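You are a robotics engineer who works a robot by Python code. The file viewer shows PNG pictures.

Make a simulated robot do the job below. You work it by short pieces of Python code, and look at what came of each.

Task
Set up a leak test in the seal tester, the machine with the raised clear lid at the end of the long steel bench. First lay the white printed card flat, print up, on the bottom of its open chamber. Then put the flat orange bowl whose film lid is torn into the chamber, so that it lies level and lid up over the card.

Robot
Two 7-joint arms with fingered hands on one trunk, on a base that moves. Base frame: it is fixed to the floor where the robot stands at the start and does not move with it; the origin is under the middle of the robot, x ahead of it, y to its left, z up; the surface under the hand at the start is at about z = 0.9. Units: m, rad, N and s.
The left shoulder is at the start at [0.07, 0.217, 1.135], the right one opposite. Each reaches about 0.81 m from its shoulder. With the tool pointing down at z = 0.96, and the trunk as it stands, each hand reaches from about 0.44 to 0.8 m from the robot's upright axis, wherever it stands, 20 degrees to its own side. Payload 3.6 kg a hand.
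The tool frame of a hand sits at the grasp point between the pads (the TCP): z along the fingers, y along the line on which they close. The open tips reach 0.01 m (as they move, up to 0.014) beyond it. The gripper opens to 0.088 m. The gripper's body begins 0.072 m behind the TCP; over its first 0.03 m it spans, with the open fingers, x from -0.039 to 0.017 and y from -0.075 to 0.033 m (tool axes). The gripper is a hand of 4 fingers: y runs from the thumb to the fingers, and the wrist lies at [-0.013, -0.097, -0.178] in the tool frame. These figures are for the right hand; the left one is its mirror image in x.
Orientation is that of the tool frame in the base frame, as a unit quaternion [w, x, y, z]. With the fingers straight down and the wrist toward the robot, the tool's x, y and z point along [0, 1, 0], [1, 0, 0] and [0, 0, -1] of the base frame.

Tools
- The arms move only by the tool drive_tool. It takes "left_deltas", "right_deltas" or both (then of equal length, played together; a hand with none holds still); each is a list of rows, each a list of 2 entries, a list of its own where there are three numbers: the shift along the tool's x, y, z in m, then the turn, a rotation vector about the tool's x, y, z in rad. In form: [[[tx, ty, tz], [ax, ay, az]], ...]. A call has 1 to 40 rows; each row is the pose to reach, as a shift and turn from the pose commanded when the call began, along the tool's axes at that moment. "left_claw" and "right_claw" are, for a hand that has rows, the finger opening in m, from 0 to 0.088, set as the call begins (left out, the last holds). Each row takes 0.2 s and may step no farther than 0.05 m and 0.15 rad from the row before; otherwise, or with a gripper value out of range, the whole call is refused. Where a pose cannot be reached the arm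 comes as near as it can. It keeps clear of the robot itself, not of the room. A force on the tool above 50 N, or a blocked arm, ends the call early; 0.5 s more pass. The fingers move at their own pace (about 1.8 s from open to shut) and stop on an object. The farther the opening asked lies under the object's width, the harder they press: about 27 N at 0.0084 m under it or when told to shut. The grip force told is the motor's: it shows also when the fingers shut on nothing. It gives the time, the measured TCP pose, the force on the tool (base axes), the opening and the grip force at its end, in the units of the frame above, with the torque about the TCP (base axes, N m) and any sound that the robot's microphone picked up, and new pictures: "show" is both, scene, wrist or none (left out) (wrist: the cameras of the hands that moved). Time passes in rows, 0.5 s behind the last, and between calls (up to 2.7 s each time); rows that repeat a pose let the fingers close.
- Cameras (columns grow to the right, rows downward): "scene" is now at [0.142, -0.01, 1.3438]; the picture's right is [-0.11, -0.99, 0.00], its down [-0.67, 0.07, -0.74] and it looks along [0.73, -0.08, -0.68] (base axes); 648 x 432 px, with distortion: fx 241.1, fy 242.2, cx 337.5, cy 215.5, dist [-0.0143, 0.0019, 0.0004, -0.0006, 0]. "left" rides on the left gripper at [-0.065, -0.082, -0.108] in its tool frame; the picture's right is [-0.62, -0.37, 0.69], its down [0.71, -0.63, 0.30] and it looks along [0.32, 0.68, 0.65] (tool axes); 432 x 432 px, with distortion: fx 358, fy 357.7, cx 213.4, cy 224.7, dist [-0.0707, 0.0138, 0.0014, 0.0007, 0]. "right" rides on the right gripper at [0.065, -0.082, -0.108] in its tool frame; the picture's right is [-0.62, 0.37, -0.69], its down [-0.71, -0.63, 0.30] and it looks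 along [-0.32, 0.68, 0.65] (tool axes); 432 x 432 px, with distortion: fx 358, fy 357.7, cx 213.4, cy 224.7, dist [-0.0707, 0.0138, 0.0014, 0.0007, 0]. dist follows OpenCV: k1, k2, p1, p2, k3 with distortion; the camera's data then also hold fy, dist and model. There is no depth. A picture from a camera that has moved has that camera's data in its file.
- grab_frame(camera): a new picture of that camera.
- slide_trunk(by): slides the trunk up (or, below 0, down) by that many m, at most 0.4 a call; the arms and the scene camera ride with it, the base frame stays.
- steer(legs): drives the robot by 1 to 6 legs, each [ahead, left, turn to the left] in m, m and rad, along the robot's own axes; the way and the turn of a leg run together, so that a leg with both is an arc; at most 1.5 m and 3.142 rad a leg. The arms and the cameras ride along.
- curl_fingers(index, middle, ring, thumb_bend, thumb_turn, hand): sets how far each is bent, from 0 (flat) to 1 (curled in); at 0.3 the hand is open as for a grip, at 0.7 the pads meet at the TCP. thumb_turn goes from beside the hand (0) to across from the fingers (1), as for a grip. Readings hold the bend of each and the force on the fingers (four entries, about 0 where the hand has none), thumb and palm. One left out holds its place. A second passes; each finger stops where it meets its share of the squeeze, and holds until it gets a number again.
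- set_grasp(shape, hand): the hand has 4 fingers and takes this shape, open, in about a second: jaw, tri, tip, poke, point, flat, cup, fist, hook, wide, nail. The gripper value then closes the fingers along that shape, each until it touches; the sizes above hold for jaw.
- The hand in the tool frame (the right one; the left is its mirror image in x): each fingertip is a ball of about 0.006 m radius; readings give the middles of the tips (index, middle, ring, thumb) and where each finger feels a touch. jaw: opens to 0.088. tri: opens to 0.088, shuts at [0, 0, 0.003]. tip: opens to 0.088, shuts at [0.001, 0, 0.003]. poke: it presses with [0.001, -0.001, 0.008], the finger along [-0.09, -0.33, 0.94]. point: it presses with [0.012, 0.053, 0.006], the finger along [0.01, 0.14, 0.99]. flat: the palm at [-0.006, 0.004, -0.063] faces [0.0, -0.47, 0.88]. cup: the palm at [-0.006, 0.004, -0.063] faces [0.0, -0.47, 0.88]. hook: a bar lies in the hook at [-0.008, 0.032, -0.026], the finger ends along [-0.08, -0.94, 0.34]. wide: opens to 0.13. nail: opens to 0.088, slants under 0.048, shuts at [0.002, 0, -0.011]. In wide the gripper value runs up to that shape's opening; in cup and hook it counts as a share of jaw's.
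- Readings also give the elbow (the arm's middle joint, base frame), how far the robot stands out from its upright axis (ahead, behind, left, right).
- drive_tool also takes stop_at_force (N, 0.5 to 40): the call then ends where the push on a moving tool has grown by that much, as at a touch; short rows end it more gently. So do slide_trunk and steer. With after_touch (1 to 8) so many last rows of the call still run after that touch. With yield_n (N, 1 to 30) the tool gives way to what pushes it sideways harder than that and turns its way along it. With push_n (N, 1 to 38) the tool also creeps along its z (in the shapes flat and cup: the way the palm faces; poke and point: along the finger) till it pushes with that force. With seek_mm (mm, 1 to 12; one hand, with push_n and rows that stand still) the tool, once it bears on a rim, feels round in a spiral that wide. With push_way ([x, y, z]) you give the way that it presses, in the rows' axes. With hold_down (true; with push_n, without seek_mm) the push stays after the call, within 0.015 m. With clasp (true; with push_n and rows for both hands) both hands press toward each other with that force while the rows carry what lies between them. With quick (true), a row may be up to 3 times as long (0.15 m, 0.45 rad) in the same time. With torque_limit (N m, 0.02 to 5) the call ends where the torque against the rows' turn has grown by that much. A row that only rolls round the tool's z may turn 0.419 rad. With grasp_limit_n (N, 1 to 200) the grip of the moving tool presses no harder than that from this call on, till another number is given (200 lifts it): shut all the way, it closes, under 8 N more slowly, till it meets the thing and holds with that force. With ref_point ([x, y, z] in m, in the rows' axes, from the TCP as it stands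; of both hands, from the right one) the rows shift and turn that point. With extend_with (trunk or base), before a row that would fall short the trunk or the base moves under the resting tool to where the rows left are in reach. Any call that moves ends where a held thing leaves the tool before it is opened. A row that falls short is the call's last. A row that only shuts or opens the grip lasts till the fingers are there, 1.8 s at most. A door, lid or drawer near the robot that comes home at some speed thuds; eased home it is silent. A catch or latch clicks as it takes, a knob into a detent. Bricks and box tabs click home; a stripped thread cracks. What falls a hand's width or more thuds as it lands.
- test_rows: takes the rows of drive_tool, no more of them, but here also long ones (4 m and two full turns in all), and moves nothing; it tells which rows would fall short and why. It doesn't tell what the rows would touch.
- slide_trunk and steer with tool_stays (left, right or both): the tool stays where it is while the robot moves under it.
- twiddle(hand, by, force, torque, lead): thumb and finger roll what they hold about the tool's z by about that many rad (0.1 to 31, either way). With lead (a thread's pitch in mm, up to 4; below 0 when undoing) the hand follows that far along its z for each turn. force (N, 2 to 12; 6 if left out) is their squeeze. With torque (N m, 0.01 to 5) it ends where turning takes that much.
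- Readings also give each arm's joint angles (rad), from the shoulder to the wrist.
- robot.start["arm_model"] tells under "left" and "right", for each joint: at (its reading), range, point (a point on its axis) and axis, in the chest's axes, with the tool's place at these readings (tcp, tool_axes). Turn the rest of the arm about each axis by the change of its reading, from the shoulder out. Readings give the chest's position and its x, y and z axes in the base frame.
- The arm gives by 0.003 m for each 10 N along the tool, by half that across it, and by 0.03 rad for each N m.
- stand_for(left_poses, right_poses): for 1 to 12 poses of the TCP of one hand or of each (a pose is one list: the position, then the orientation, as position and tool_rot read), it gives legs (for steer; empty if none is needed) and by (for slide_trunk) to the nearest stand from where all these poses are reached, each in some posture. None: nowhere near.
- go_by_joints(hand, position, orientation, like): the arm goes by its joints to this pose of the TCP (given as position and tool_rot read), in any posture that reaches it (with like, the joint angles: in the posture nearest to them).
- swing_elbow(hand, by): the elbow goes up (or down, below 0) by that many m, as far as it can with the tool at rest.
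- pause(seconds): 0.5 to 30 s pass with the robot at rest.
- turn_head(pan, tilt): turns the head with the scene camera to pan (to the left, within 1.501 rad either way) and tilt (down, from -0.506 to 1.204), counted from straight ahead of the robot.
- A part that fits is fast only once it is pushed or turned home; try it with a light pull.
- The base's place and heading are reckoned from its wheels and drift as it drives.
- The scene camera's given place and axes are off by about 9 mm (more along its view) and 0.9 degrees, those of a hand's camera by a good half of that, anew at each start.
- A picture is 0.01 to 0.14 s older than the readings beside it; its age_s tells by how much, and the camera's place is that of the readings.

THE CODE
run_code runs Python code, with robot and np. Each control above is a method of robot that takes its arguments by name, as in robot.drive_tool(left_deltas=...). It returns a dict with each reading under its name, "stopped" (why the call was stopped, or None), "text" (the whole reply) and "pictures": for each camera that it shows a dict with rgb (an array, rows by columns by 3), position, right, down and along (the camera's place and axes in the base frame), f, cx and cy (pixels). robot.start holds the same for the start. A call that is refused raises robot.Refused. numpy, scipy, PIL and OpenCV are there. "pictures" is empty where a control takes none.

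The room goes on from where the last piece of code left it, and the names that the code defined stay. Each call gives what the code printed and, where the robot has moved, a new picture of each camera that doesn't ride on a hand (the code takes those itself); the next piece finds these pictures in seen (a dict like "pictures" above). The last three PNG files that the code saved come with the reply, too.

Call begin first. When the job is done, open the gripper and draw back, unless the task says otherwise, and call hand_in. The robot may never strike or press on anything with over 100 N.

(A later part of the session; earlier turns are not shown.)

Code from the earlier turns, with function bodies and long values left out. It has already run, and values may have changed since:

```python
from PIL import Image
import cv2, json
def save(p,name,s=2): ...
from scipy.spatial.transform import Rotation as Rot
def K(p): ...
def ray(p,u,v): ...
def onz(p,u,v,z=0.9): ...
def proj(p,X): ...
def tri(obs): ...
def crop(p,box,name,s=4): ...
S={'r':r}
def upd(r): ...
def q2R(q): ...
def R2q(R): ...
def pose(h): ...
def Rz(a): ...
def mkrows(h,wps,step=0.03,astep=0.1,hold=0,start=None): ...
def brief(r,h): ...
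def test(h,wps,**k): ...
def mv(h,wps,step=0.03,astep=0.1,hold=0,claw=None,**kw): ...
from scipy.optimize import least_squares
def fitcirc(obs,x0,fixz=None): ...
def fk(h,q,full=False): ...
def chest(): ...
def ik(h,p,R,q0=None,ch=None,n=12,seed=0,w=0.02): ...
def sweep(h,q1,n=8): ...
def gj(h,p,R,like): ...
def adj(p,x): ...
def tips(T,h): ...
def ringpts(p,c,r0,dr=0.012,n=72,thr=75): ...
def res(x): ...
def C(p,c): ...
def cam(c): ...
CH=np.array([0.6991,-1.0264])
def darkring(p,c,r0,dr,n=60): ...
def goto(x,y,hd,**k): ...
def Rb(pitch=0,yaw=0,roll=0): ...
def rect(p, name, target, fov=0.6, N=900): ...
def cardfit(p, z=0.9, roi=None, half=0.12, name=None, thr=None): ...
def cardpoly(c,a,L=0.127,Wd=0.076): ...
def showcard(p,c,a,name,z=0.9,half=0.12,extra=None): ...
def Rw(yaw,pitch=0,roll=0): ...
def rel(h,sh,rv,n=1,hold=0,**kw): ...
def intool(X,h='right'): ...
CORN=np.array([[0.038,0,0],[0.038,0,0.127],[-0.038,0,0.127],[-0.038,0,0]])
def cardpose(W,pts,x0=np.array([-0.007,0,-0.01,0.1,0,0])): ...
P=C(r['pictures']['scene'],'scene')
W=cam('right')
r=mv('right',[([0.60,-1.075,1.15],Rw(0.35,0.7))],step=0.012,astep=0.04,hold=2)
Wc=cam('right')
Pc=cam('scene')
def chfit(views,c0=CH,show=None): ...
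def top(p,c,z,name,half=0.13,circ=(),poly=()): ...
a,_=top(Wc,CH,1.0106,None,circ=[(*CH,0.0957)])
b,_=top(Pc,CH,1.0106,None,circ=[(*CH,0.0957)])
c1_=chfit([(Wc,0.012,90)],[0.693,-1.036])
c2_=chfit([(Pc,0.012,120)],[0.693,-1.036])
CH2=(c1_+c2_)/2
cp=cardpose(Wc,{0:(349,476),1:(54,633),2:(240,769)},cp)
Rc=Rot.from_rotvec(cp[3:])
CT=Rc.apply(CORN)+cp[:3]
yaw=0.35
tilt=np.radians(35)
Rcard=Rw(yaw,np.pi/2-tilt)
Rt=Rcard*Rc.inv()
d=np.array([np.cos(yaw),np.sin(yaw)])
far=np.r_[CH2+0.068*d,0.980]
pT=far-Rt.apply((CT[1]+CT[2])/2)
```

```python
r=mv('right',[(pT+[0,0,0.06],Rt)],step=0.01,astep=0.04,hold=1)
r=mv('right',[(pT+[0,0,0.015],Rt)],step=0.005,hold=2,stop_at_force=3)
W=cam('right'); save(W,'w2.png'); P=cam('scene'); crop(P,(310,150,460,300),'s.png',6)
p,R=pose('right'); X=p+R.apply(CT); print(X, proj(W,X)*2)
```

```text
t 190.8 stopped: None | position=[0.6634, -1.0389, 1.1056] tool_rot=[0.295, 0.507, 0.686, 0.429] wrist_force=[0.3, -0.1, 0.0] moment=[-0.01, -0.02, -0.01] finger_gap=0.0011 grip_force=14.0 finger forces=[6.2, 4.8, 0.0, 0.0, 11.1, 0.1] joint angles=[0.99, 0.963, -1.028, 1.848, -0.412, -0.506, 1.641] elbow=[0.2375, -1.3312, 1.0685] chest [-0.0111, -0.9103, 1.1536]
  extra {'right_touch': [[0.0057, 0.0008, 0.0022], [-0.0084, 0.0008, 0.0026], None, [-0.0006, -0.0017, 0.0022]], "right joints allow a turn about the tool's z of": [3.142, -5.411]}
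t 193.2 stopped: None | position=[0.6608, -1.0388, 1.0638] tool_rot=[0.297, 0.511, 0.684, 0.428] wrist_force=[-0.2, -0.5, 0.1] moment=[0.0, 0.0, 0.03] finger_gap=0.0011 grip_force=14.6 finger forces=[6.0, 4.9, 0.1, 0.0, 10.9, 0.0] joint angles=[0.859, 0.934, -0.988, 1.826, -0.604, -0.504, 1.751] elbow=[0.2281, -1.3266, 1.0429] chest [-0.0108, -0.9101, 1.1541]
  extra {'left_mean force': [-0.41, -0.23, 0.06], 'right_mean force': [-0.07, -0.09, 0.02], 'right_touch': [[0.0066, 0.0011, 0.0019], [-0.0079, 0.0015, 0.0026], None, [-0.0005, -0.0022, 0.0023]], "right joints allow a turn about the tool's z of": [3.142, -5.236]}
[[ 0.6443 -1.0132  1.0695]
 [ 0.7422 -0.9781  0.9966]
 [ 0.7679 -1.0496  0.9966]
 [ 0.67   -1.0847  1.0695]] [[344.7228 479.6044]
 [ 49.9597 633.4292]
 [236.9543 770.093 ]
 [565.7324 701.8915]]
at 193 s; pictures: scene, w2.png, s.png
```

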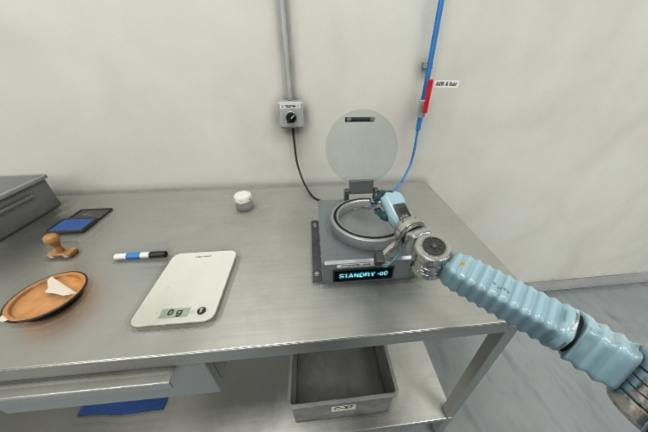

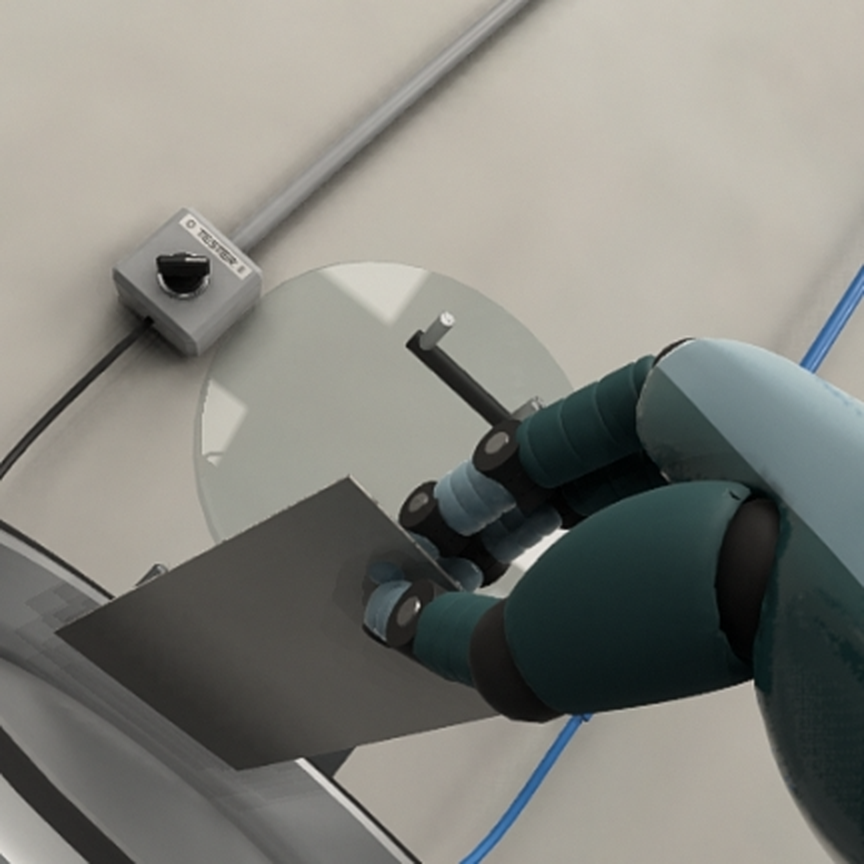

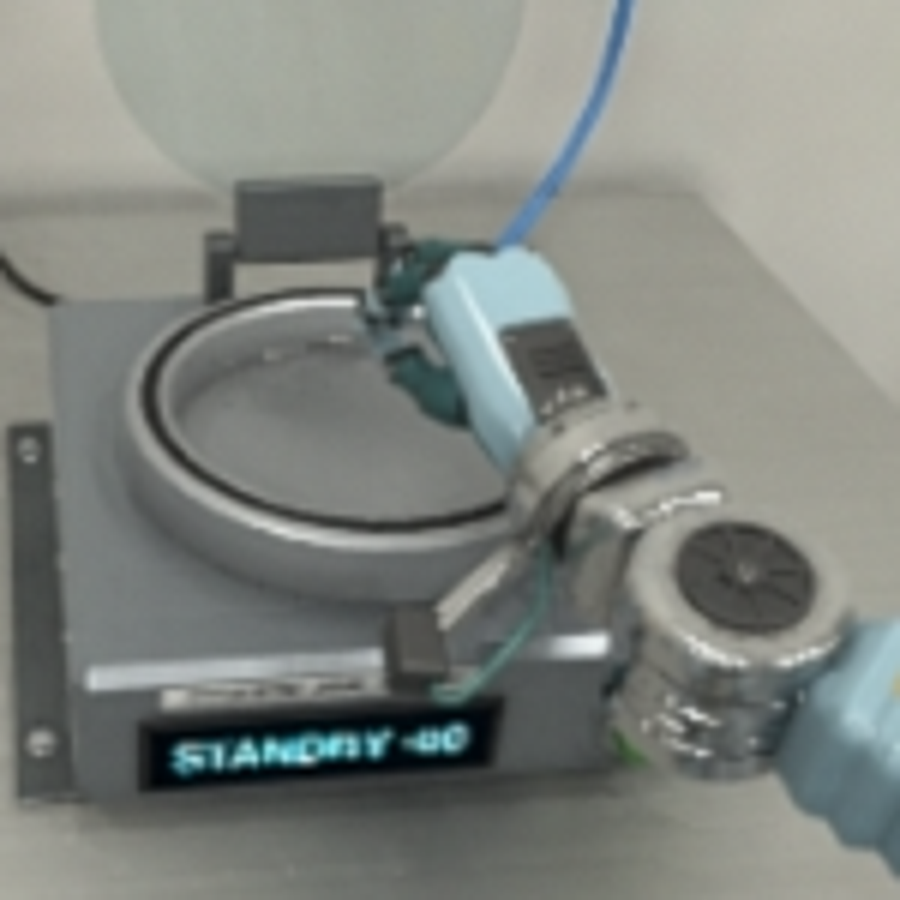

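```python
r=mv('right',[(pT+[0,0,-0.004],Rt)],step=0.003,hold=2,stop_at_force=2.5)
W=cam('right'); save(W,'w2.png')
p,R=pose('right'); X=p+R.apply(CT); print(X, proj(W,X)*2)
```

```text
t 195.2 stopped: None | position=[0.662, -1.04, 1.0425] tool_rot=[0.295, 0.507, 0.686, 0.429] wrist_force=[0.2, -0.4, 0.0] moment=[0.03, -0.01, 0.02] finger_gap=0.0015 grip_force=14.0 finger forces=[5.6, 5.2, 0.0, 0.0, 10.9, 0.1] joint angles=[0.791, 0.906, -0.953, 1.791, -0.714, -0.471, 1.815] elbow=[0.2236, -1.3216, 1.0305] chest [-0.0108, -0.9101, 1.1541]
  extra {'left_mean force': [0.13, -0.18, -0.01], 'right_mean force': [-0.49, -0.07, 0.43], 'right_touch': [[0.0073, 0.0002, 0.0018], [-0.007, 0.0007, 0.0017], None, [0.0002, -0.002, 0.0016]], "right joints allow a turn about the tool's z of": [3.142, -5.236]}
[[ 0.6453 -1.0145  1.0482]
 [ 0.7429 -0.9785  0.9753]
 [ 0.7692 -1.0498  0.9754]
 [ 0.6716 -1.0858  1.0482]] [[355.4387 475.1843]
 [ 55.1943 631.9135]
 [243.095  769.2057]
 [576.8407 699.6853]]
at 195 s; pictures: scene, w2.png
```

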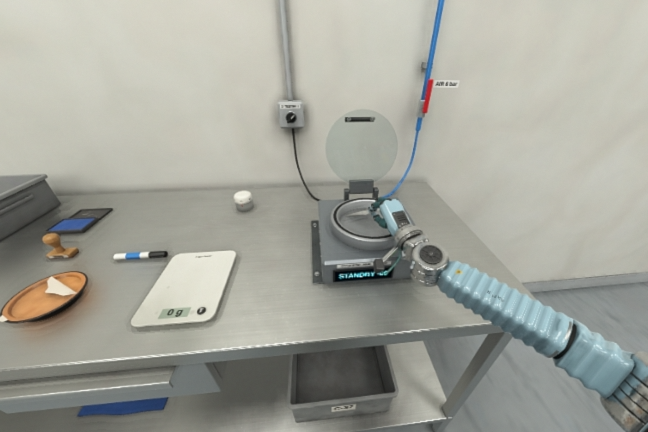

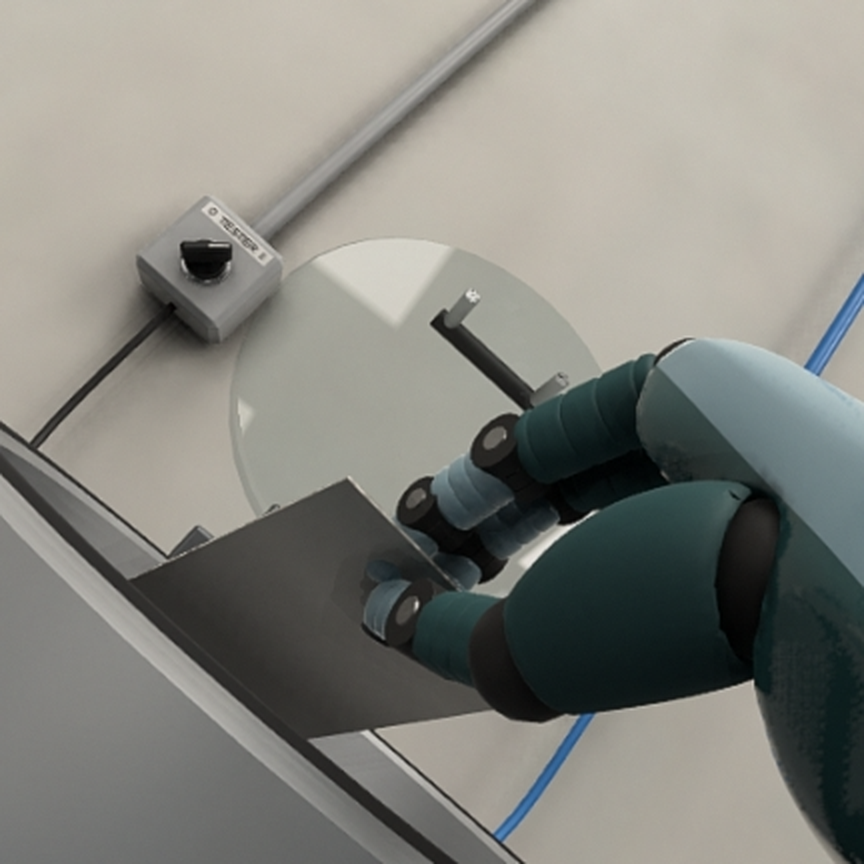

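```python
r=rel('right',[0,0,0],[0,0,0],hold=4,claw=0.022); brief(r,'right'); print(r['right_fingertips'])
P=cam('scene'); crop(P,(310,150,460,300),'s1.png',5)
p,R=pose('right')
r=mv('right',[(p+np.r_[-0.02*d,0.006],R)],step=0.007,hold=3)
W=cam('right'); save(W,'w2.png'); P=cam('scene'); crop(P,(310,150,460,300),'s2.png',5)
```

```text
t 197.4 stopped: None | position=[0.6619, -1.04, 1.0423] tool_rot=[0.295, 0.507, 0.686, 0.429] wrist_force=[0.4, 0.3, 0.4] moment=[-0.01, 0.01, 0.03] finger_gap=0.0245 grip_force=0.1 finger forces=[0.1, 0.0, 0.1, 0.0, 0.1, 0.0] joint angles=[0.791, 0.906, -0.953, 1.791, -0.712, -0.471, 1.815] elbow=[0.2236, -1.3216, 1.0305] chest [-0.0108, -0.9102, 1.1541]
  extra {'left_mean force': [-0.07, -0.15, 0.04], 'right_mean force': [-0.06, 0.17, 0.03], "right joints allow a turn about the tool's z of": [3.142, -5.236]}
[[0.0076, 0.0155, 0.0025], [-0.0072, 0.0168, 0.0032], [-0.0206, -0.0058, -0.0472], [0.0004, -0.0186, 0.0026]]
t 198.7 stopped: None | position=[0.6452, -1.0461, 1.0481] tool_rot=[0.294, 0.508, 0.687, 0.429] wrist_force=[0.3, 0.7, 0.6] moment=[0.01, 0.0, 0.01] finger_gap=0.0245 grip_force=0.1 finger forces=[0.0, 0.0, 0.1, 0.0, 0.0, 0.0] joint angles=[0.763, 0.977, -0.939, 1.881, -0.681, -0.497, 1.808] elbow=[0.2103, -1.3329, 1.0393] chest [-0.0107, -0.9102, 1.1541]
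  extra {'left_mean force': [0.29, 0.01, 0.01], 'right_mean force': [-0.12, 0.08, -0.07], "right joints allow a turn about the tool's z of": [3.142, -5.236]}
at 199 s; pictures: scene, s1.png, w2.png, s2.png
```

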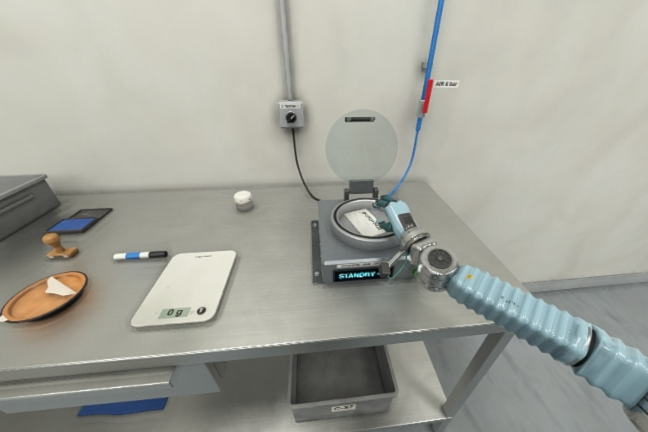

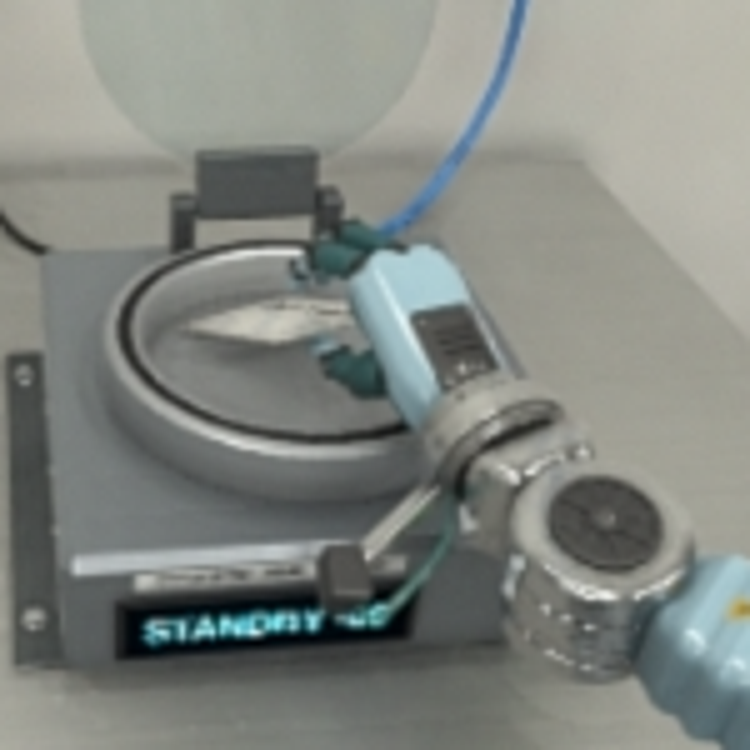

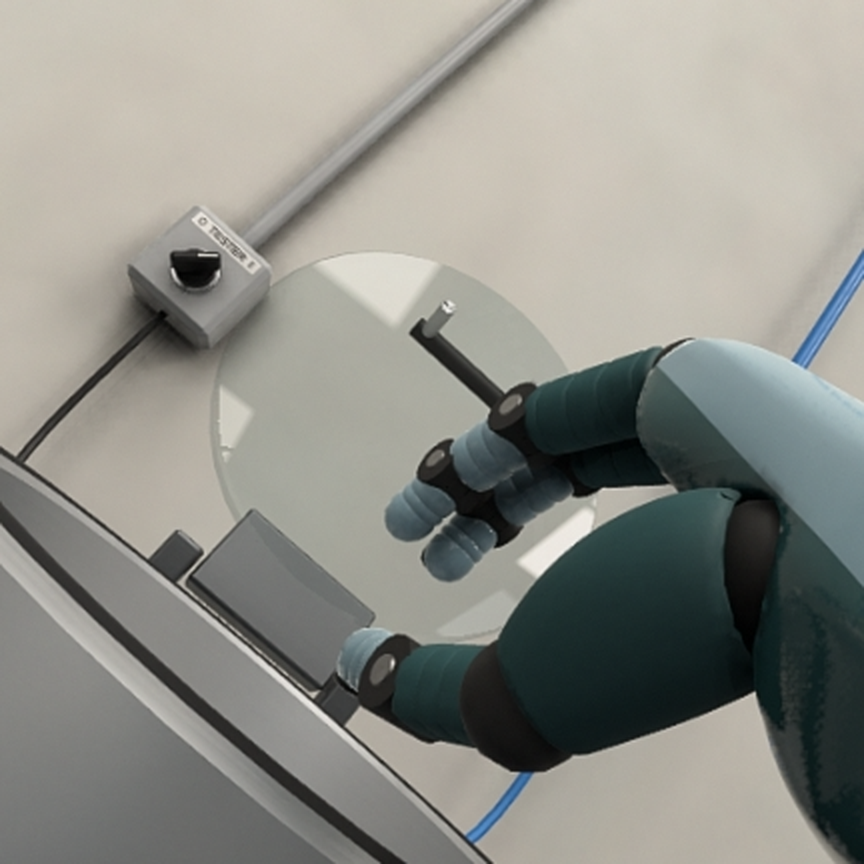

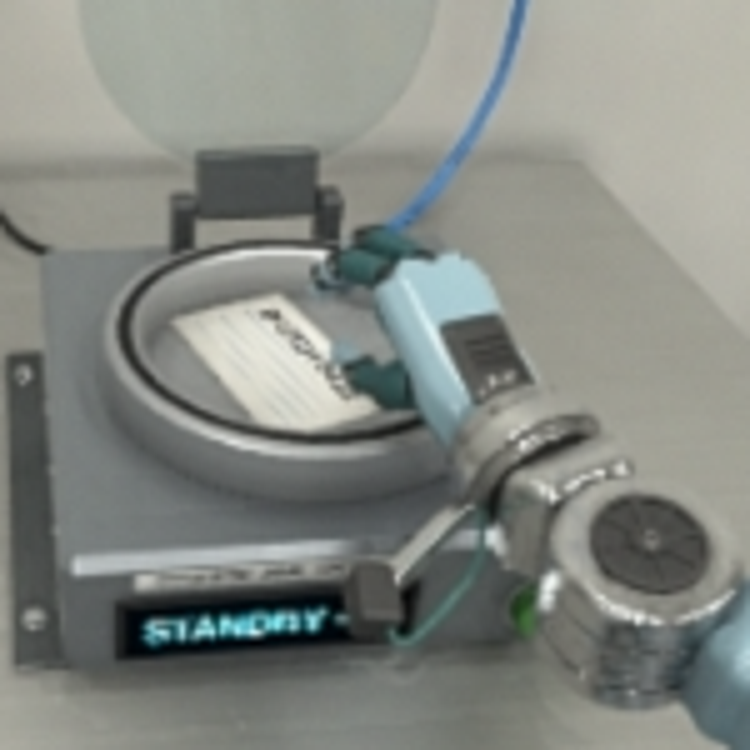

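```python
p,R=pose('right')
r=mv('right',[(p+[-0.01,0,0.05],R),([0.60,-1.06,1.12],Rw(0.15,0.3)),([0.585,-1.05,1.11],Rw(0.05,-0.15))],step=0.02,astep=0.07,hold=2)
W=cam('right'); save(W,'w2.png')
c3_=chfit([(W,0.012,90)],CH2)
im,tw=top(W,c3_,0.9805,'t.png',circ=[(*c3_,0.088)])
```

```text
t 203.8 stopped: None | position=[0.5825, -1.0498, 1.11] tool_rot=[-0.052, 0.687, 0.723, -0.052] wrist_force=[1.4, -0.3, -0.5] moment=[0.02, 0.01, -0.03] finger_gap=0.0245 grip_force=0.1 finger forces=[0.0, 0.0, 0.0, 0.0, 0.0, 0.1] joint angles=[1.616, 0.719, -1.204, 1.538, 1.236, -1.609, 0.747] elbow=[0.3001, -1.2746, 1.1794] chest [-0.0125, -0.909, 1.155]
  extra {'left_mean force': [-0.2, 0.2, -0.03], 'right_mean force': [-0.39, 0.27, -0.07], "right joints allow a turn about the tool's z of": [1.745, -1.745]}
chamber [ 0.6898 -1.0379] 59 0.00021104008400080199
at 204 s; pictures: scene, w2.png, t.png
```

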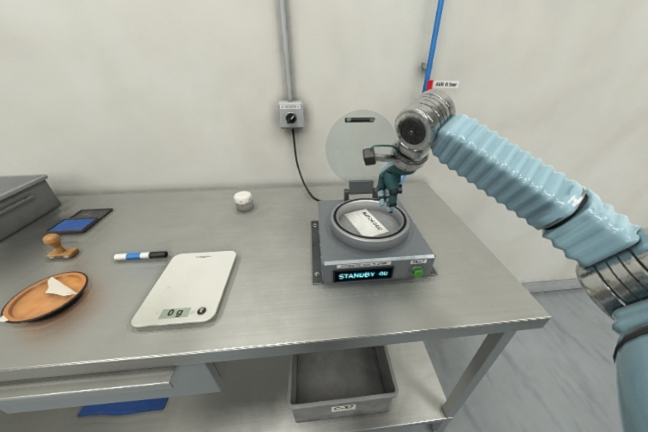

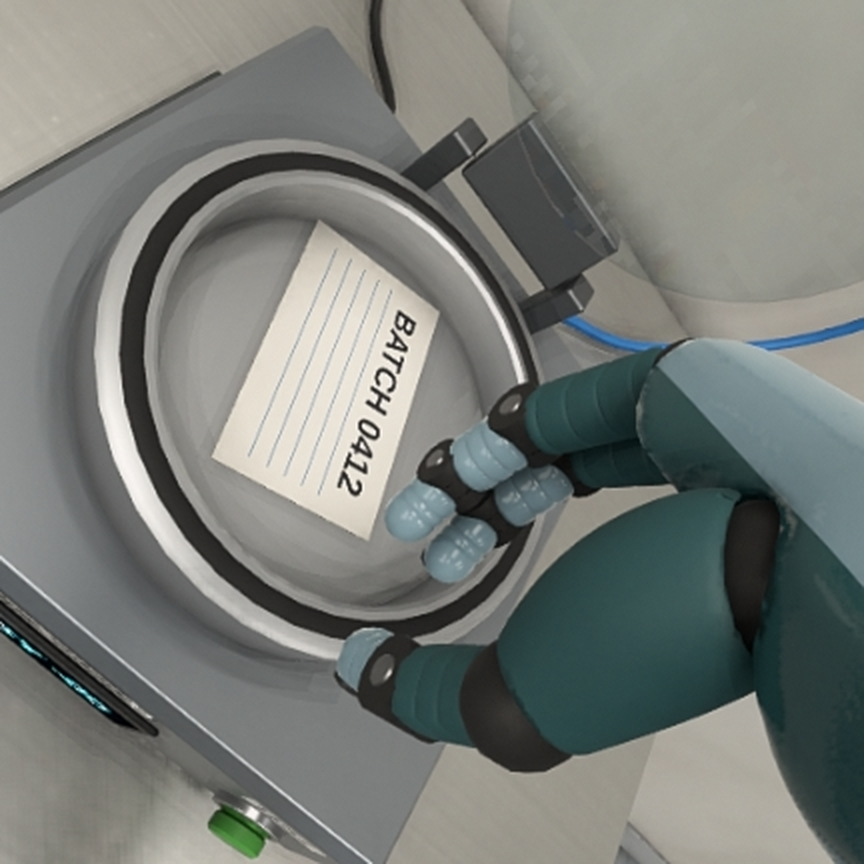

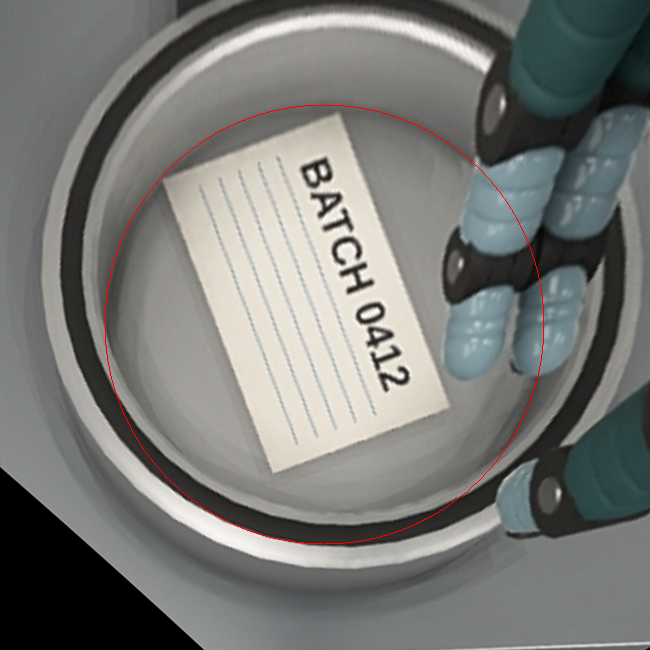

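```python
CH3=c3_; cc=tw(307,293); print(cc, cc-CH3)
Rd=Rw(0.2,-0.15); ft=np.array([0.0,0.016,0.01])
pt=np.r_[cc+0.005*d,0.988]-Rd.apply(ft)
mv('right',[(pt+[0,0,0.07],Rd),(pt,Rd)],step=0.015,hold=1)
r=mv('right',[(pt-[0,0,0.015],Rd)],step=0.002,stop_at_force=1.5)
r=rel('right',[0,0,0],[0,0,0],hold=3,push_n=2.5); print(r['right_finger forces'])
p0,R0=pose('right')
r=mv('right',[(p0+np.r_[(CH3-cc)*1.35,0],R0)],step=0.003,push_n=2.5,hold=1)
p1,R1=pose('right')
mv('right',[(p1+[0,0,0.06],R1),([0.585,-1.05,1.11],Rw(0.05,-0.15))],step=0.02,hold=2)
W=cam('right'); save(W,'w2.png')
c3_=chfit([(W,0.012,90)],CH2)
im,tw=top(W,c3_,0.9805,'t.png',circ=[(*c3_,0.088)])
```

```text
[ 0.7024 -1.0308] [0.0126 0.007 ]
t 207.2 stopped: None | position=[0.695, -1.0329, 1.0005] tool_rot=[-0.05, 0.632, 0.771, -0.058] wrist_force=[0.3, 0.1, -1.0] moment=[0.0, 0.0, 0.01] finger_gap=0.0245 grip_force=0.0 finger forces=[0.0, 0.0, 0.1, 0.0, 0.1, 0.0] joint angles=[1.503, 0.398, -1.288, 0.899, 1.204, -1.264, 0.339] elbow=[0.3367, -1.1946, 1.1483] chest [-0.0107, -0.9104, 1.1552]
  extra {"right joints allow a turn about the tool's z of": [1.047, -0.524]}
t 208.8 stopped: stopped in row 6 (right hand): the force on the tool changed by as much as was asked; the commanded pose now lies on the row's line, as far along as the tool got | position=[0.6931, -1.0318, 0.9945] tool_rot=[-0.046, 0.632, 0.772, -0.059] wrist_force=[-0.3, -0.4, 1.8] moment=[-0.01, 0.01, -0.03] finger_gap=0.0203 grip_force=0.1 finger forces=[1.3, 0.0, 0.1, 0.0, 0.1, 0.1] joint angles=[1.491, 0.407, -1.29, 0.92, 1.192, -1.253, 0.347] elbow=[0.3373, -1.1926, 1.1424] chest [-0.0112, -0.9102, 1.1552]
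  extra {'right_touch': [[0.0052, 0.0166, 0.0099], None, None, None], "right joints allow a turn about the tool's z of": [1.047, -0.698], 'stopped in row 6 (right hand)': "the force on the tool changed by as much as was asked; the commanded pose now lies on the row's line, as far along as the tool got"}
[3.0, 0.0, 0.0, 0.0, 0.0, 0.0]
t 211.9 stopped: None | position=[0.6755, -1.0412, 0.9951] tool_rot=[-0.046, 0.632, 0.772, -0.059] wrist_force=[-0.2, -1.1, 2.0] moment=[-0.02, -0.02, 0.0] finger_gap=0.0212 grip_force=0.1 finger forces=[2.4, 0.0, 0.0, 0.0, 0.1, 0.0] joint angles=[1.468, 0.503, -1.283, 1.075, 1.182, -1.276, 0.405] elbow=[0.3266, -1.2214, 1.1383] chest [-0.0118, -0.9103, 1.157]
  extra {'right_touch': [[0.0073, 0.0177, 0.0102], None, None, None], "right joints allow a turn about the tool's z of": [1.222, -0.873]}
t 214.7 stopped: None | position=[0.5846, -1.0486, 1.111] tool_rot=[-0.049, 0.687, 0.723, -0.055] wrist_force=[-0.1, 0.2, -0.1] moment=[-0.03, 0.01, 0.02] finger_gap=0.0218 grip_force=0.0 finger forces=[0.0, 0.0, 0.0, 0.0, 0.1, 0.0] joint angles=[1.599, 0.71, -1.189, 1.531, 1.218, -1.616, 0.737] elbow=[0.3021, -1.2733, 1.1724] chest [-0.0101, -0.9096, 1.1557]
  extra {'left_mean force': [-0.31, 0.06, 0.08], 'right_mean force': [-0.18, -0.24, 0.01], "right joints allow a turn about the tool's z of": [1.745, -1.745]}
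chamber [ 0.6908 -1.038 ] 55 0.00010521039635698337
at 215 s; pictures: scene, w2.png, t.png
```

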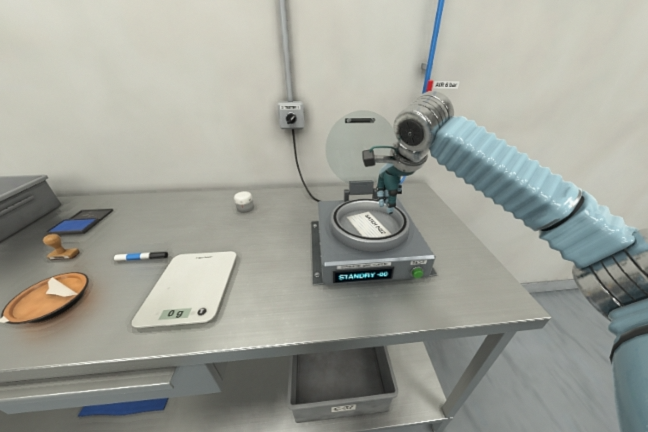

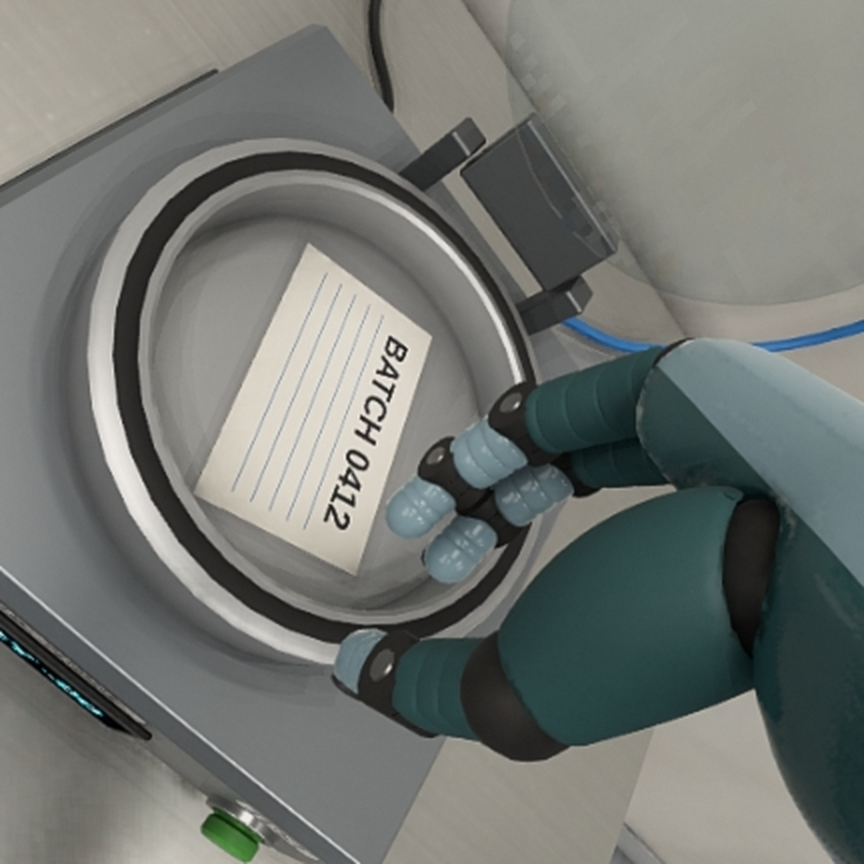

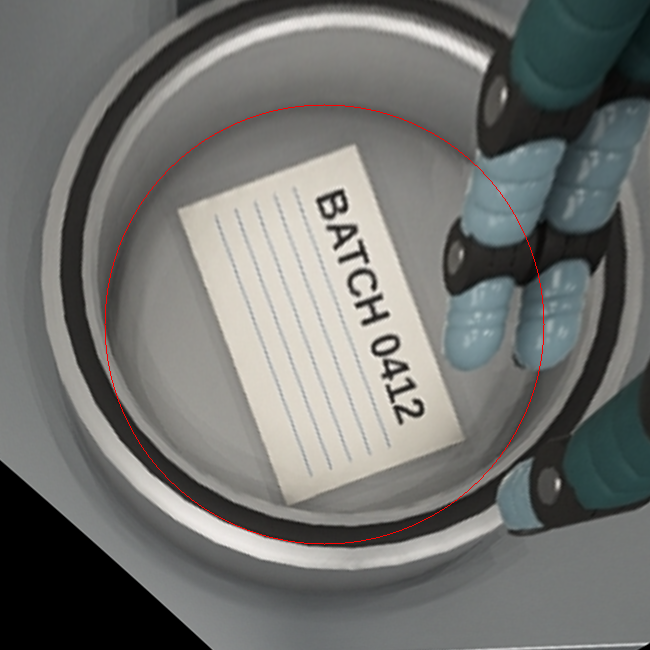

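```python
mv('right',[([0.48,-1.15,1.14],Rw(0.05,0))],step=0.03)
r=upd(robot.set_grasp(shape='wide',hand='right')); print('wide',r['right_fingertips'],r['right_bend'],r['right_finger_gap'])
P=cam('scene'); crop(P,(400,60,648,260),'s1.png',4)
for b in [0.0,0.1,0.2]:
    r=upd(robot.curl_fingers(index=b,middle=b,ring=b,thumb_bend=b,thumb_turn=1.0,hand='right')); print(b,r['right_fingertips'],r['right_bend'],r['right_finger_gap'])
    if b==0.0: P=cam('scene'); crop(P,(400,60,648,260),'s2.png',4)
r=upd(robot.set_grasp(shape='jaw',hand='right')); print('jaw',r['right_fingertips'],r['right_bend'],r['right_finger_gap'])
P=cam('scene'); crop(P,(400,60,648,260),'s3.png',4)
```

```text
t 216.9 stopped: None | position=[0.4787, -1.1524, 1.1393] tool_rot=[-0.002, 0.689, 0.724, 0.0] wrist_force=[-0.1, 0.1, 0.4] moment=[0.01, -0.01, 0.0] finger_gap=0.0218 grip_force=0.1 finger forces=[0.1, 0.0, 0.1, 0.0, 0.1, 0.0] joint angles=[1.548, 1.286, -1.03, 2.082, 1.37, -1.564, 0.745] elbow=[0.1806, -1.3784, 1.1689] chest [-0.0107, -0.9095, 1.1575]
  extra {"right joints allow a turn about the tool's z of": [2.269, -2.618]}
wide [[0.0047, 0.0686, -0.0109], [-0.0094, 0.068, -0.0089], [-0.0243, 0.0634, -0.009], [-0.001, -0.0695, -0.0115]] [0.15, 0.18, 0.2, 0.0, 1.0] 0.1267
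0.0 [[0.0099, 0.0815, -0.021], [-0.0089, 0.0809, -0.0104], [-0.027, 0.0802, -0.0182], [0.0028, -0.066, -0.0063]] [0.0, 0.08, 0.03, 0.0, 0.94] 0.1324
0.1 [[0.0079, 0.0716, -0.0107], [-0.0087, 0.0777, -0.0071], [-0.0257, 0.0729, -0.012], [0.0003, -0.0631, -0.0048]] [0.1, 0.1, 0.1, 0.14, 0.99] 0.1211
0.2 [[0.0059, 0.0606, -0.0026], [-0.009, 0.0641, 0.0], [-0.0246, 0.0621, -0.0038], [0.0006, -0.0566, -0.0019]] [0.2, 0.2, 0.2, 0.13, 1.0] 0.1036
jaw [[0.0055, 0.0498, 0.0015], [-0.009, 0.0497, 0.0035], [-0.0226, 0.0503, -0.0008], [-0.0002, -0.0509, 0.0009]] [0.3, 0.3, 0.3, 0.36, 0.97] 0.0807
at 224 s; pictures: scene, s1.png, s2.png, s3.png
```

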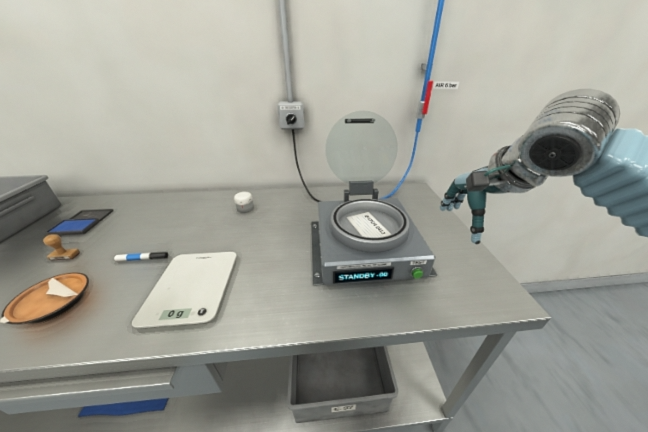

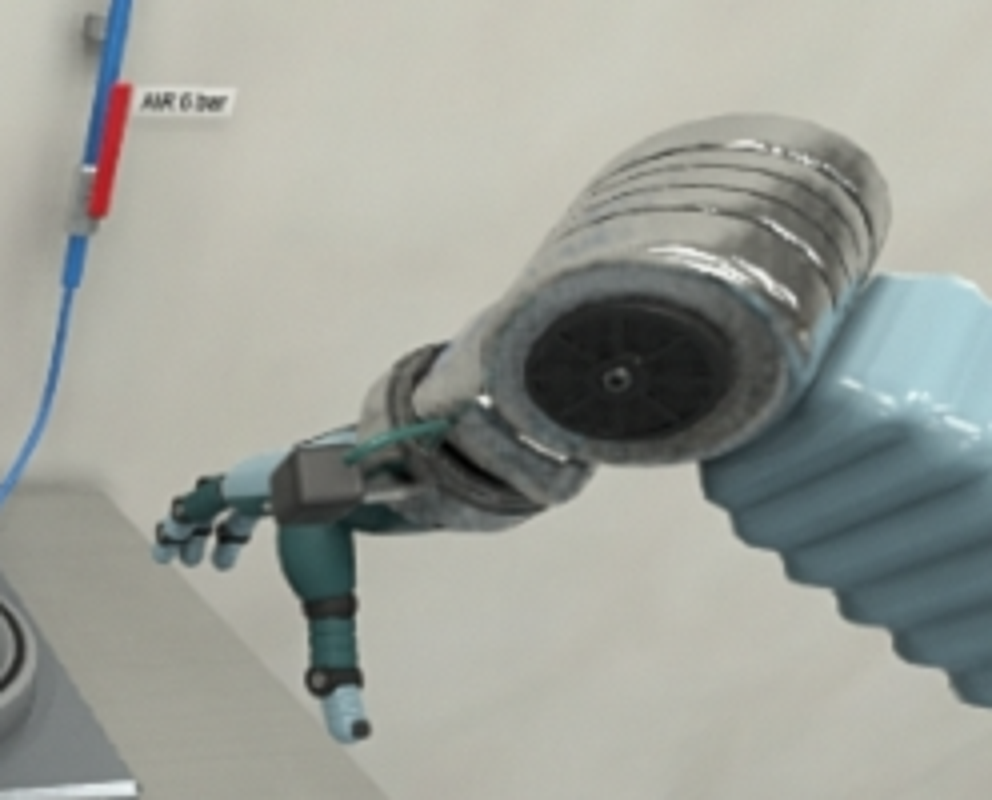

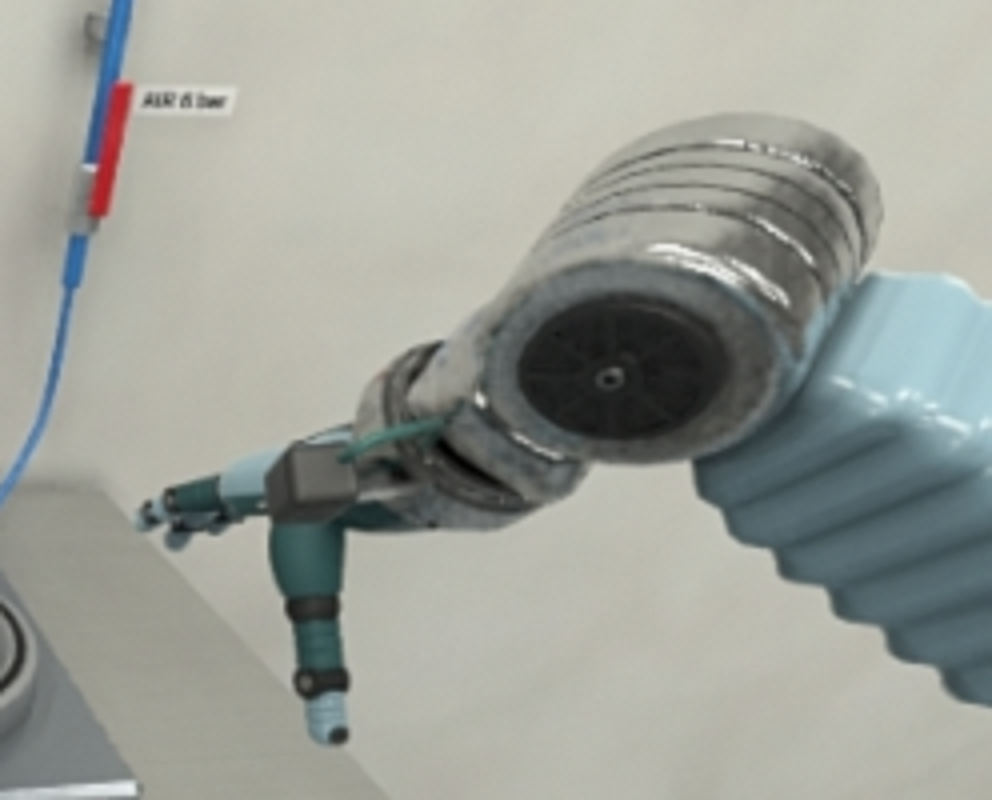

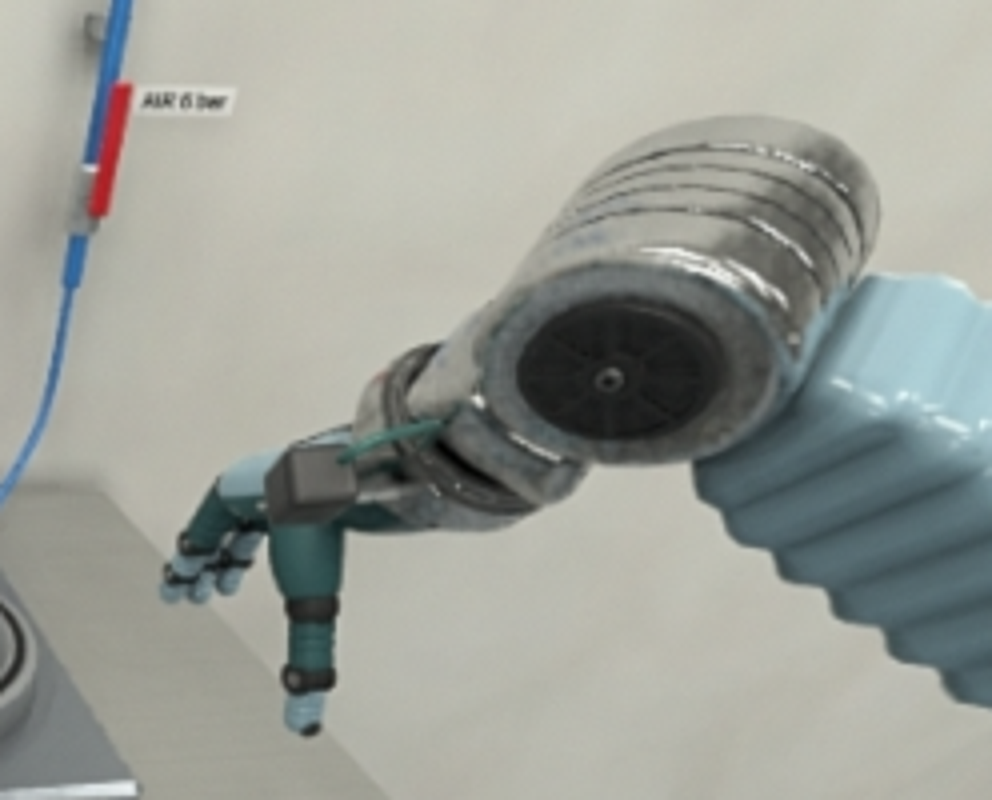

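```python
goto(-0.09,-0.315,0.067)
r=upd(robot.turn_head(pan=0.0,tilt=0.75))
for h in ['right','left']:
    r=upd(robot.set_grasp(shape='flat',hand=h)); print(h,'flat',r[h+'_fingertips'],r[h+'_bend'])
Wf=cam('right'); Tf=S['r']
for h in ['right','left']:
    r=upd(robot.curl_fingers(index=0.05,middle=0.1,ring=0.1,hand=h)); print(h,r[h+'_fingertips'],r[h+'_bend'],r[h+'_shape'])
Wg=cam('right'); Lg=cam('left'); Tg=S['r']
save(Wf,'w1.png'); save(Wg,'w2.png'); save(Lg,'w3.png')
brief(r,'right');brief(r,'left')
```

```text
[-0.0819, -0.3335, 0.056] None 234.7
right flat [[0.0101, 0.0776, -0.0179], [-0.0084, 0.0854, -0.0119], [-0.0272, 0.0801, -0.0181], [0.0407, 0.0435, -0.0398]] [0.02, 0.04, 0.01, 0.33, 0.09]
left flat [[-0.0084, 0.0792, -0.0181], [0.0087, 0.0874, -0.0152], [0.027, 0.0796, -0.017], [-0.0406, 0.0439, -0.0381]] [0.02, 0.02, 0.03, 0.32, 0.12]
right [[0.0085, 0.0759, -0.0158], [-0.0093, 0.0778, -0.0071], [-0.0258, 0.0729, -0.0112], [0.0343, 0.0474, -0.0395]] [0.05, 0.1, 0.1, 0.33, 0.05] fingers
left [[-0.0099, 0.0764, -0.0157], [0.0085, 0.0782, -0.0062], [0.0259, 0.0728, -0.0111], [-0.0346, 0.0469, -0.039]] [0.05, 0.1, 0.1, 0.72, 0.06] fingers
t 240.1 stopped: None | position=[0.4106, -0.5706, 1.14] tool_rot=[-0.001, 0.686, 0.728, 0.0] wrist_force=[-0.1, 0.1, 0.1] moment=[-0.04, 0.0, 0.05] finger_gap=0.0309 grip_force=0.0 finger forces=[0.0, 0.0, 0.0, 0.1, 0.0, 0.0] joint angles=[1.548, 1.279, -1.03, 2.079, 1.367, -1.564, 0.747] elbow=[0.1145, -0.7987, 1.1703] chest [-0.082, -0.3341, 1.1575]
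  extra {'left_mean force': [0.01, 0.02, -0.03], 'right_mean force': [0.3, -0.13, 0.18]}
t 240.1 stopped: None | position=[0.3423, 0.14, 1.1966] tool_rot=[0.003, 0.571, 0.821, 0.0] wrist_force=[0.0, -0.1, 0.1] moment=[0.01, 0.01, -0.02] finger_gap=0.0303 grip_force=0.2 finger forces=[0.1, 0.0, 0.0, 0.0, 0.1, 0.0] joint angles=[0.951, 1.428, -0.209, 1.806, 1.293, -1.761, 0.483] elbow=[0.0162, 0.1633, 1.1548] chest [-0.082, -0.3341, 1.1575]
  extra {'left_mean force': [0.01, 0.02, -0.03], 'right_mean force': [0.3, -0.13, 0.18]}
at 240 s; pictures: scene, w1.png, w2.png, w3.png
```

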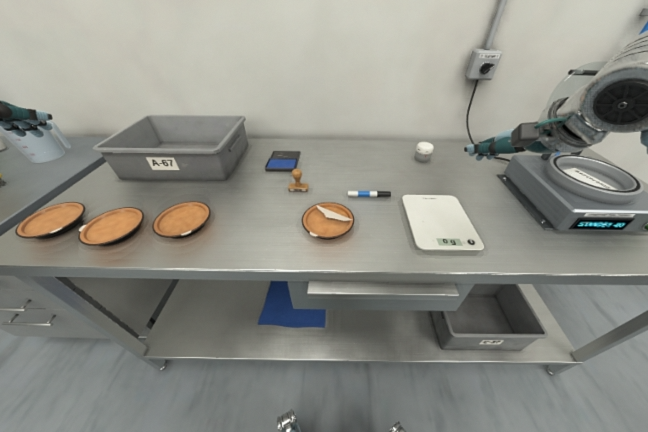

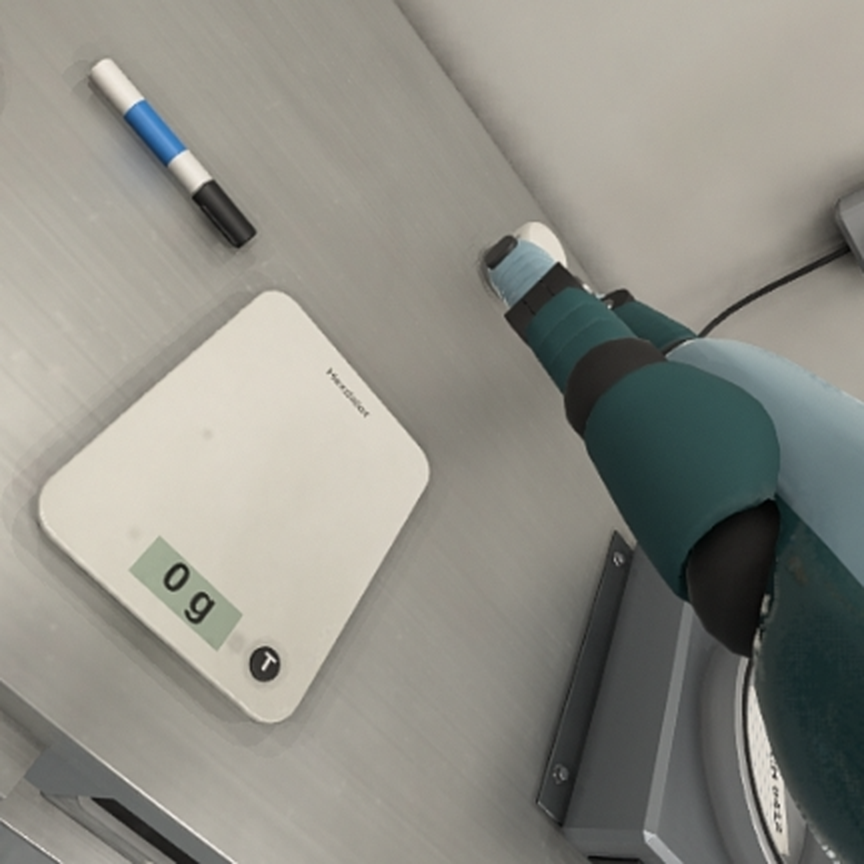

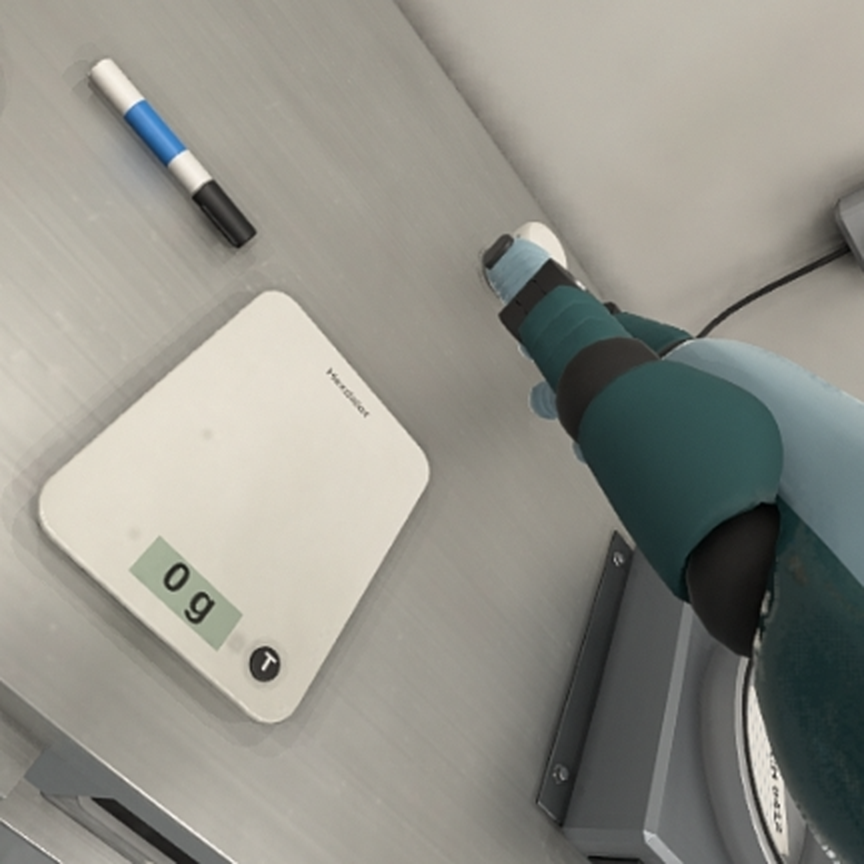

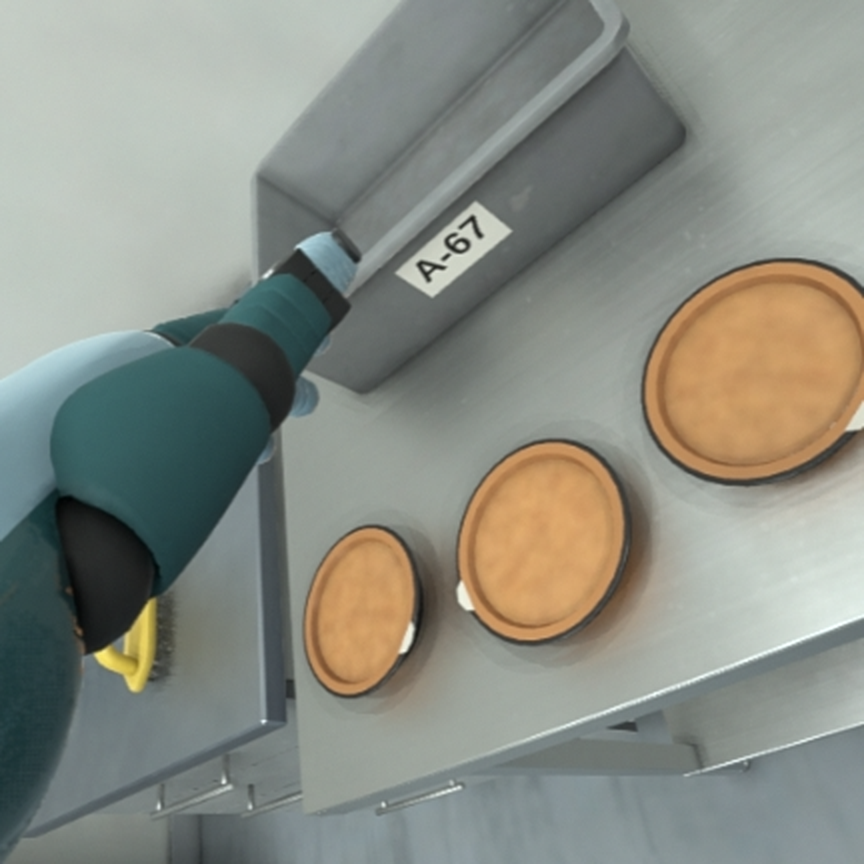

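```python
r=upd(robot.curl_fingers(index=0.1,middle=0.1,ring=0.1,thumb_bend=0.2,thumb_turn=0.9,hand='right')); print(r['right_fingertips'],r['right_bend'])
Wg=cam('right'); crop(Wg,(220,130,380,290),'w1.png',6)
def toolview(p,h,xpl,name,half=0.06,c=(0.05,-0.04)):
    P_,R_=pose(h); N=800; g=np.linspace(-half,half,N); Y,Z=np.meshgrid(c[0]+g,c[1]+g)
    X=P_+R_.apply(np.stack([np.full_like(Y,xpl),Y,Z],-1).reshape(-1,3))
    uv=proj(p,X).reshape(N,N,2).astype(np.float32); im=cv2.remap(p['rgb'],uv[...,0],uv[...,1],cv2.INTER_CUBIC)
    Image.fromarray(im).save(name)
toolview(Wg,'right',0.0145,'w2.png')
```

```text
[[0.0088, 0.0713, -0.0111], [-0.0089, 0.0773, -0.007], [-0.0258, 0.0729, -0.0112], [0.0652, 0.0025, -0.023]] [0.11, 0.1, 0.1, 0.33, 0.29]
at 241 s; pictures: scene, w1.png, w2.png
```

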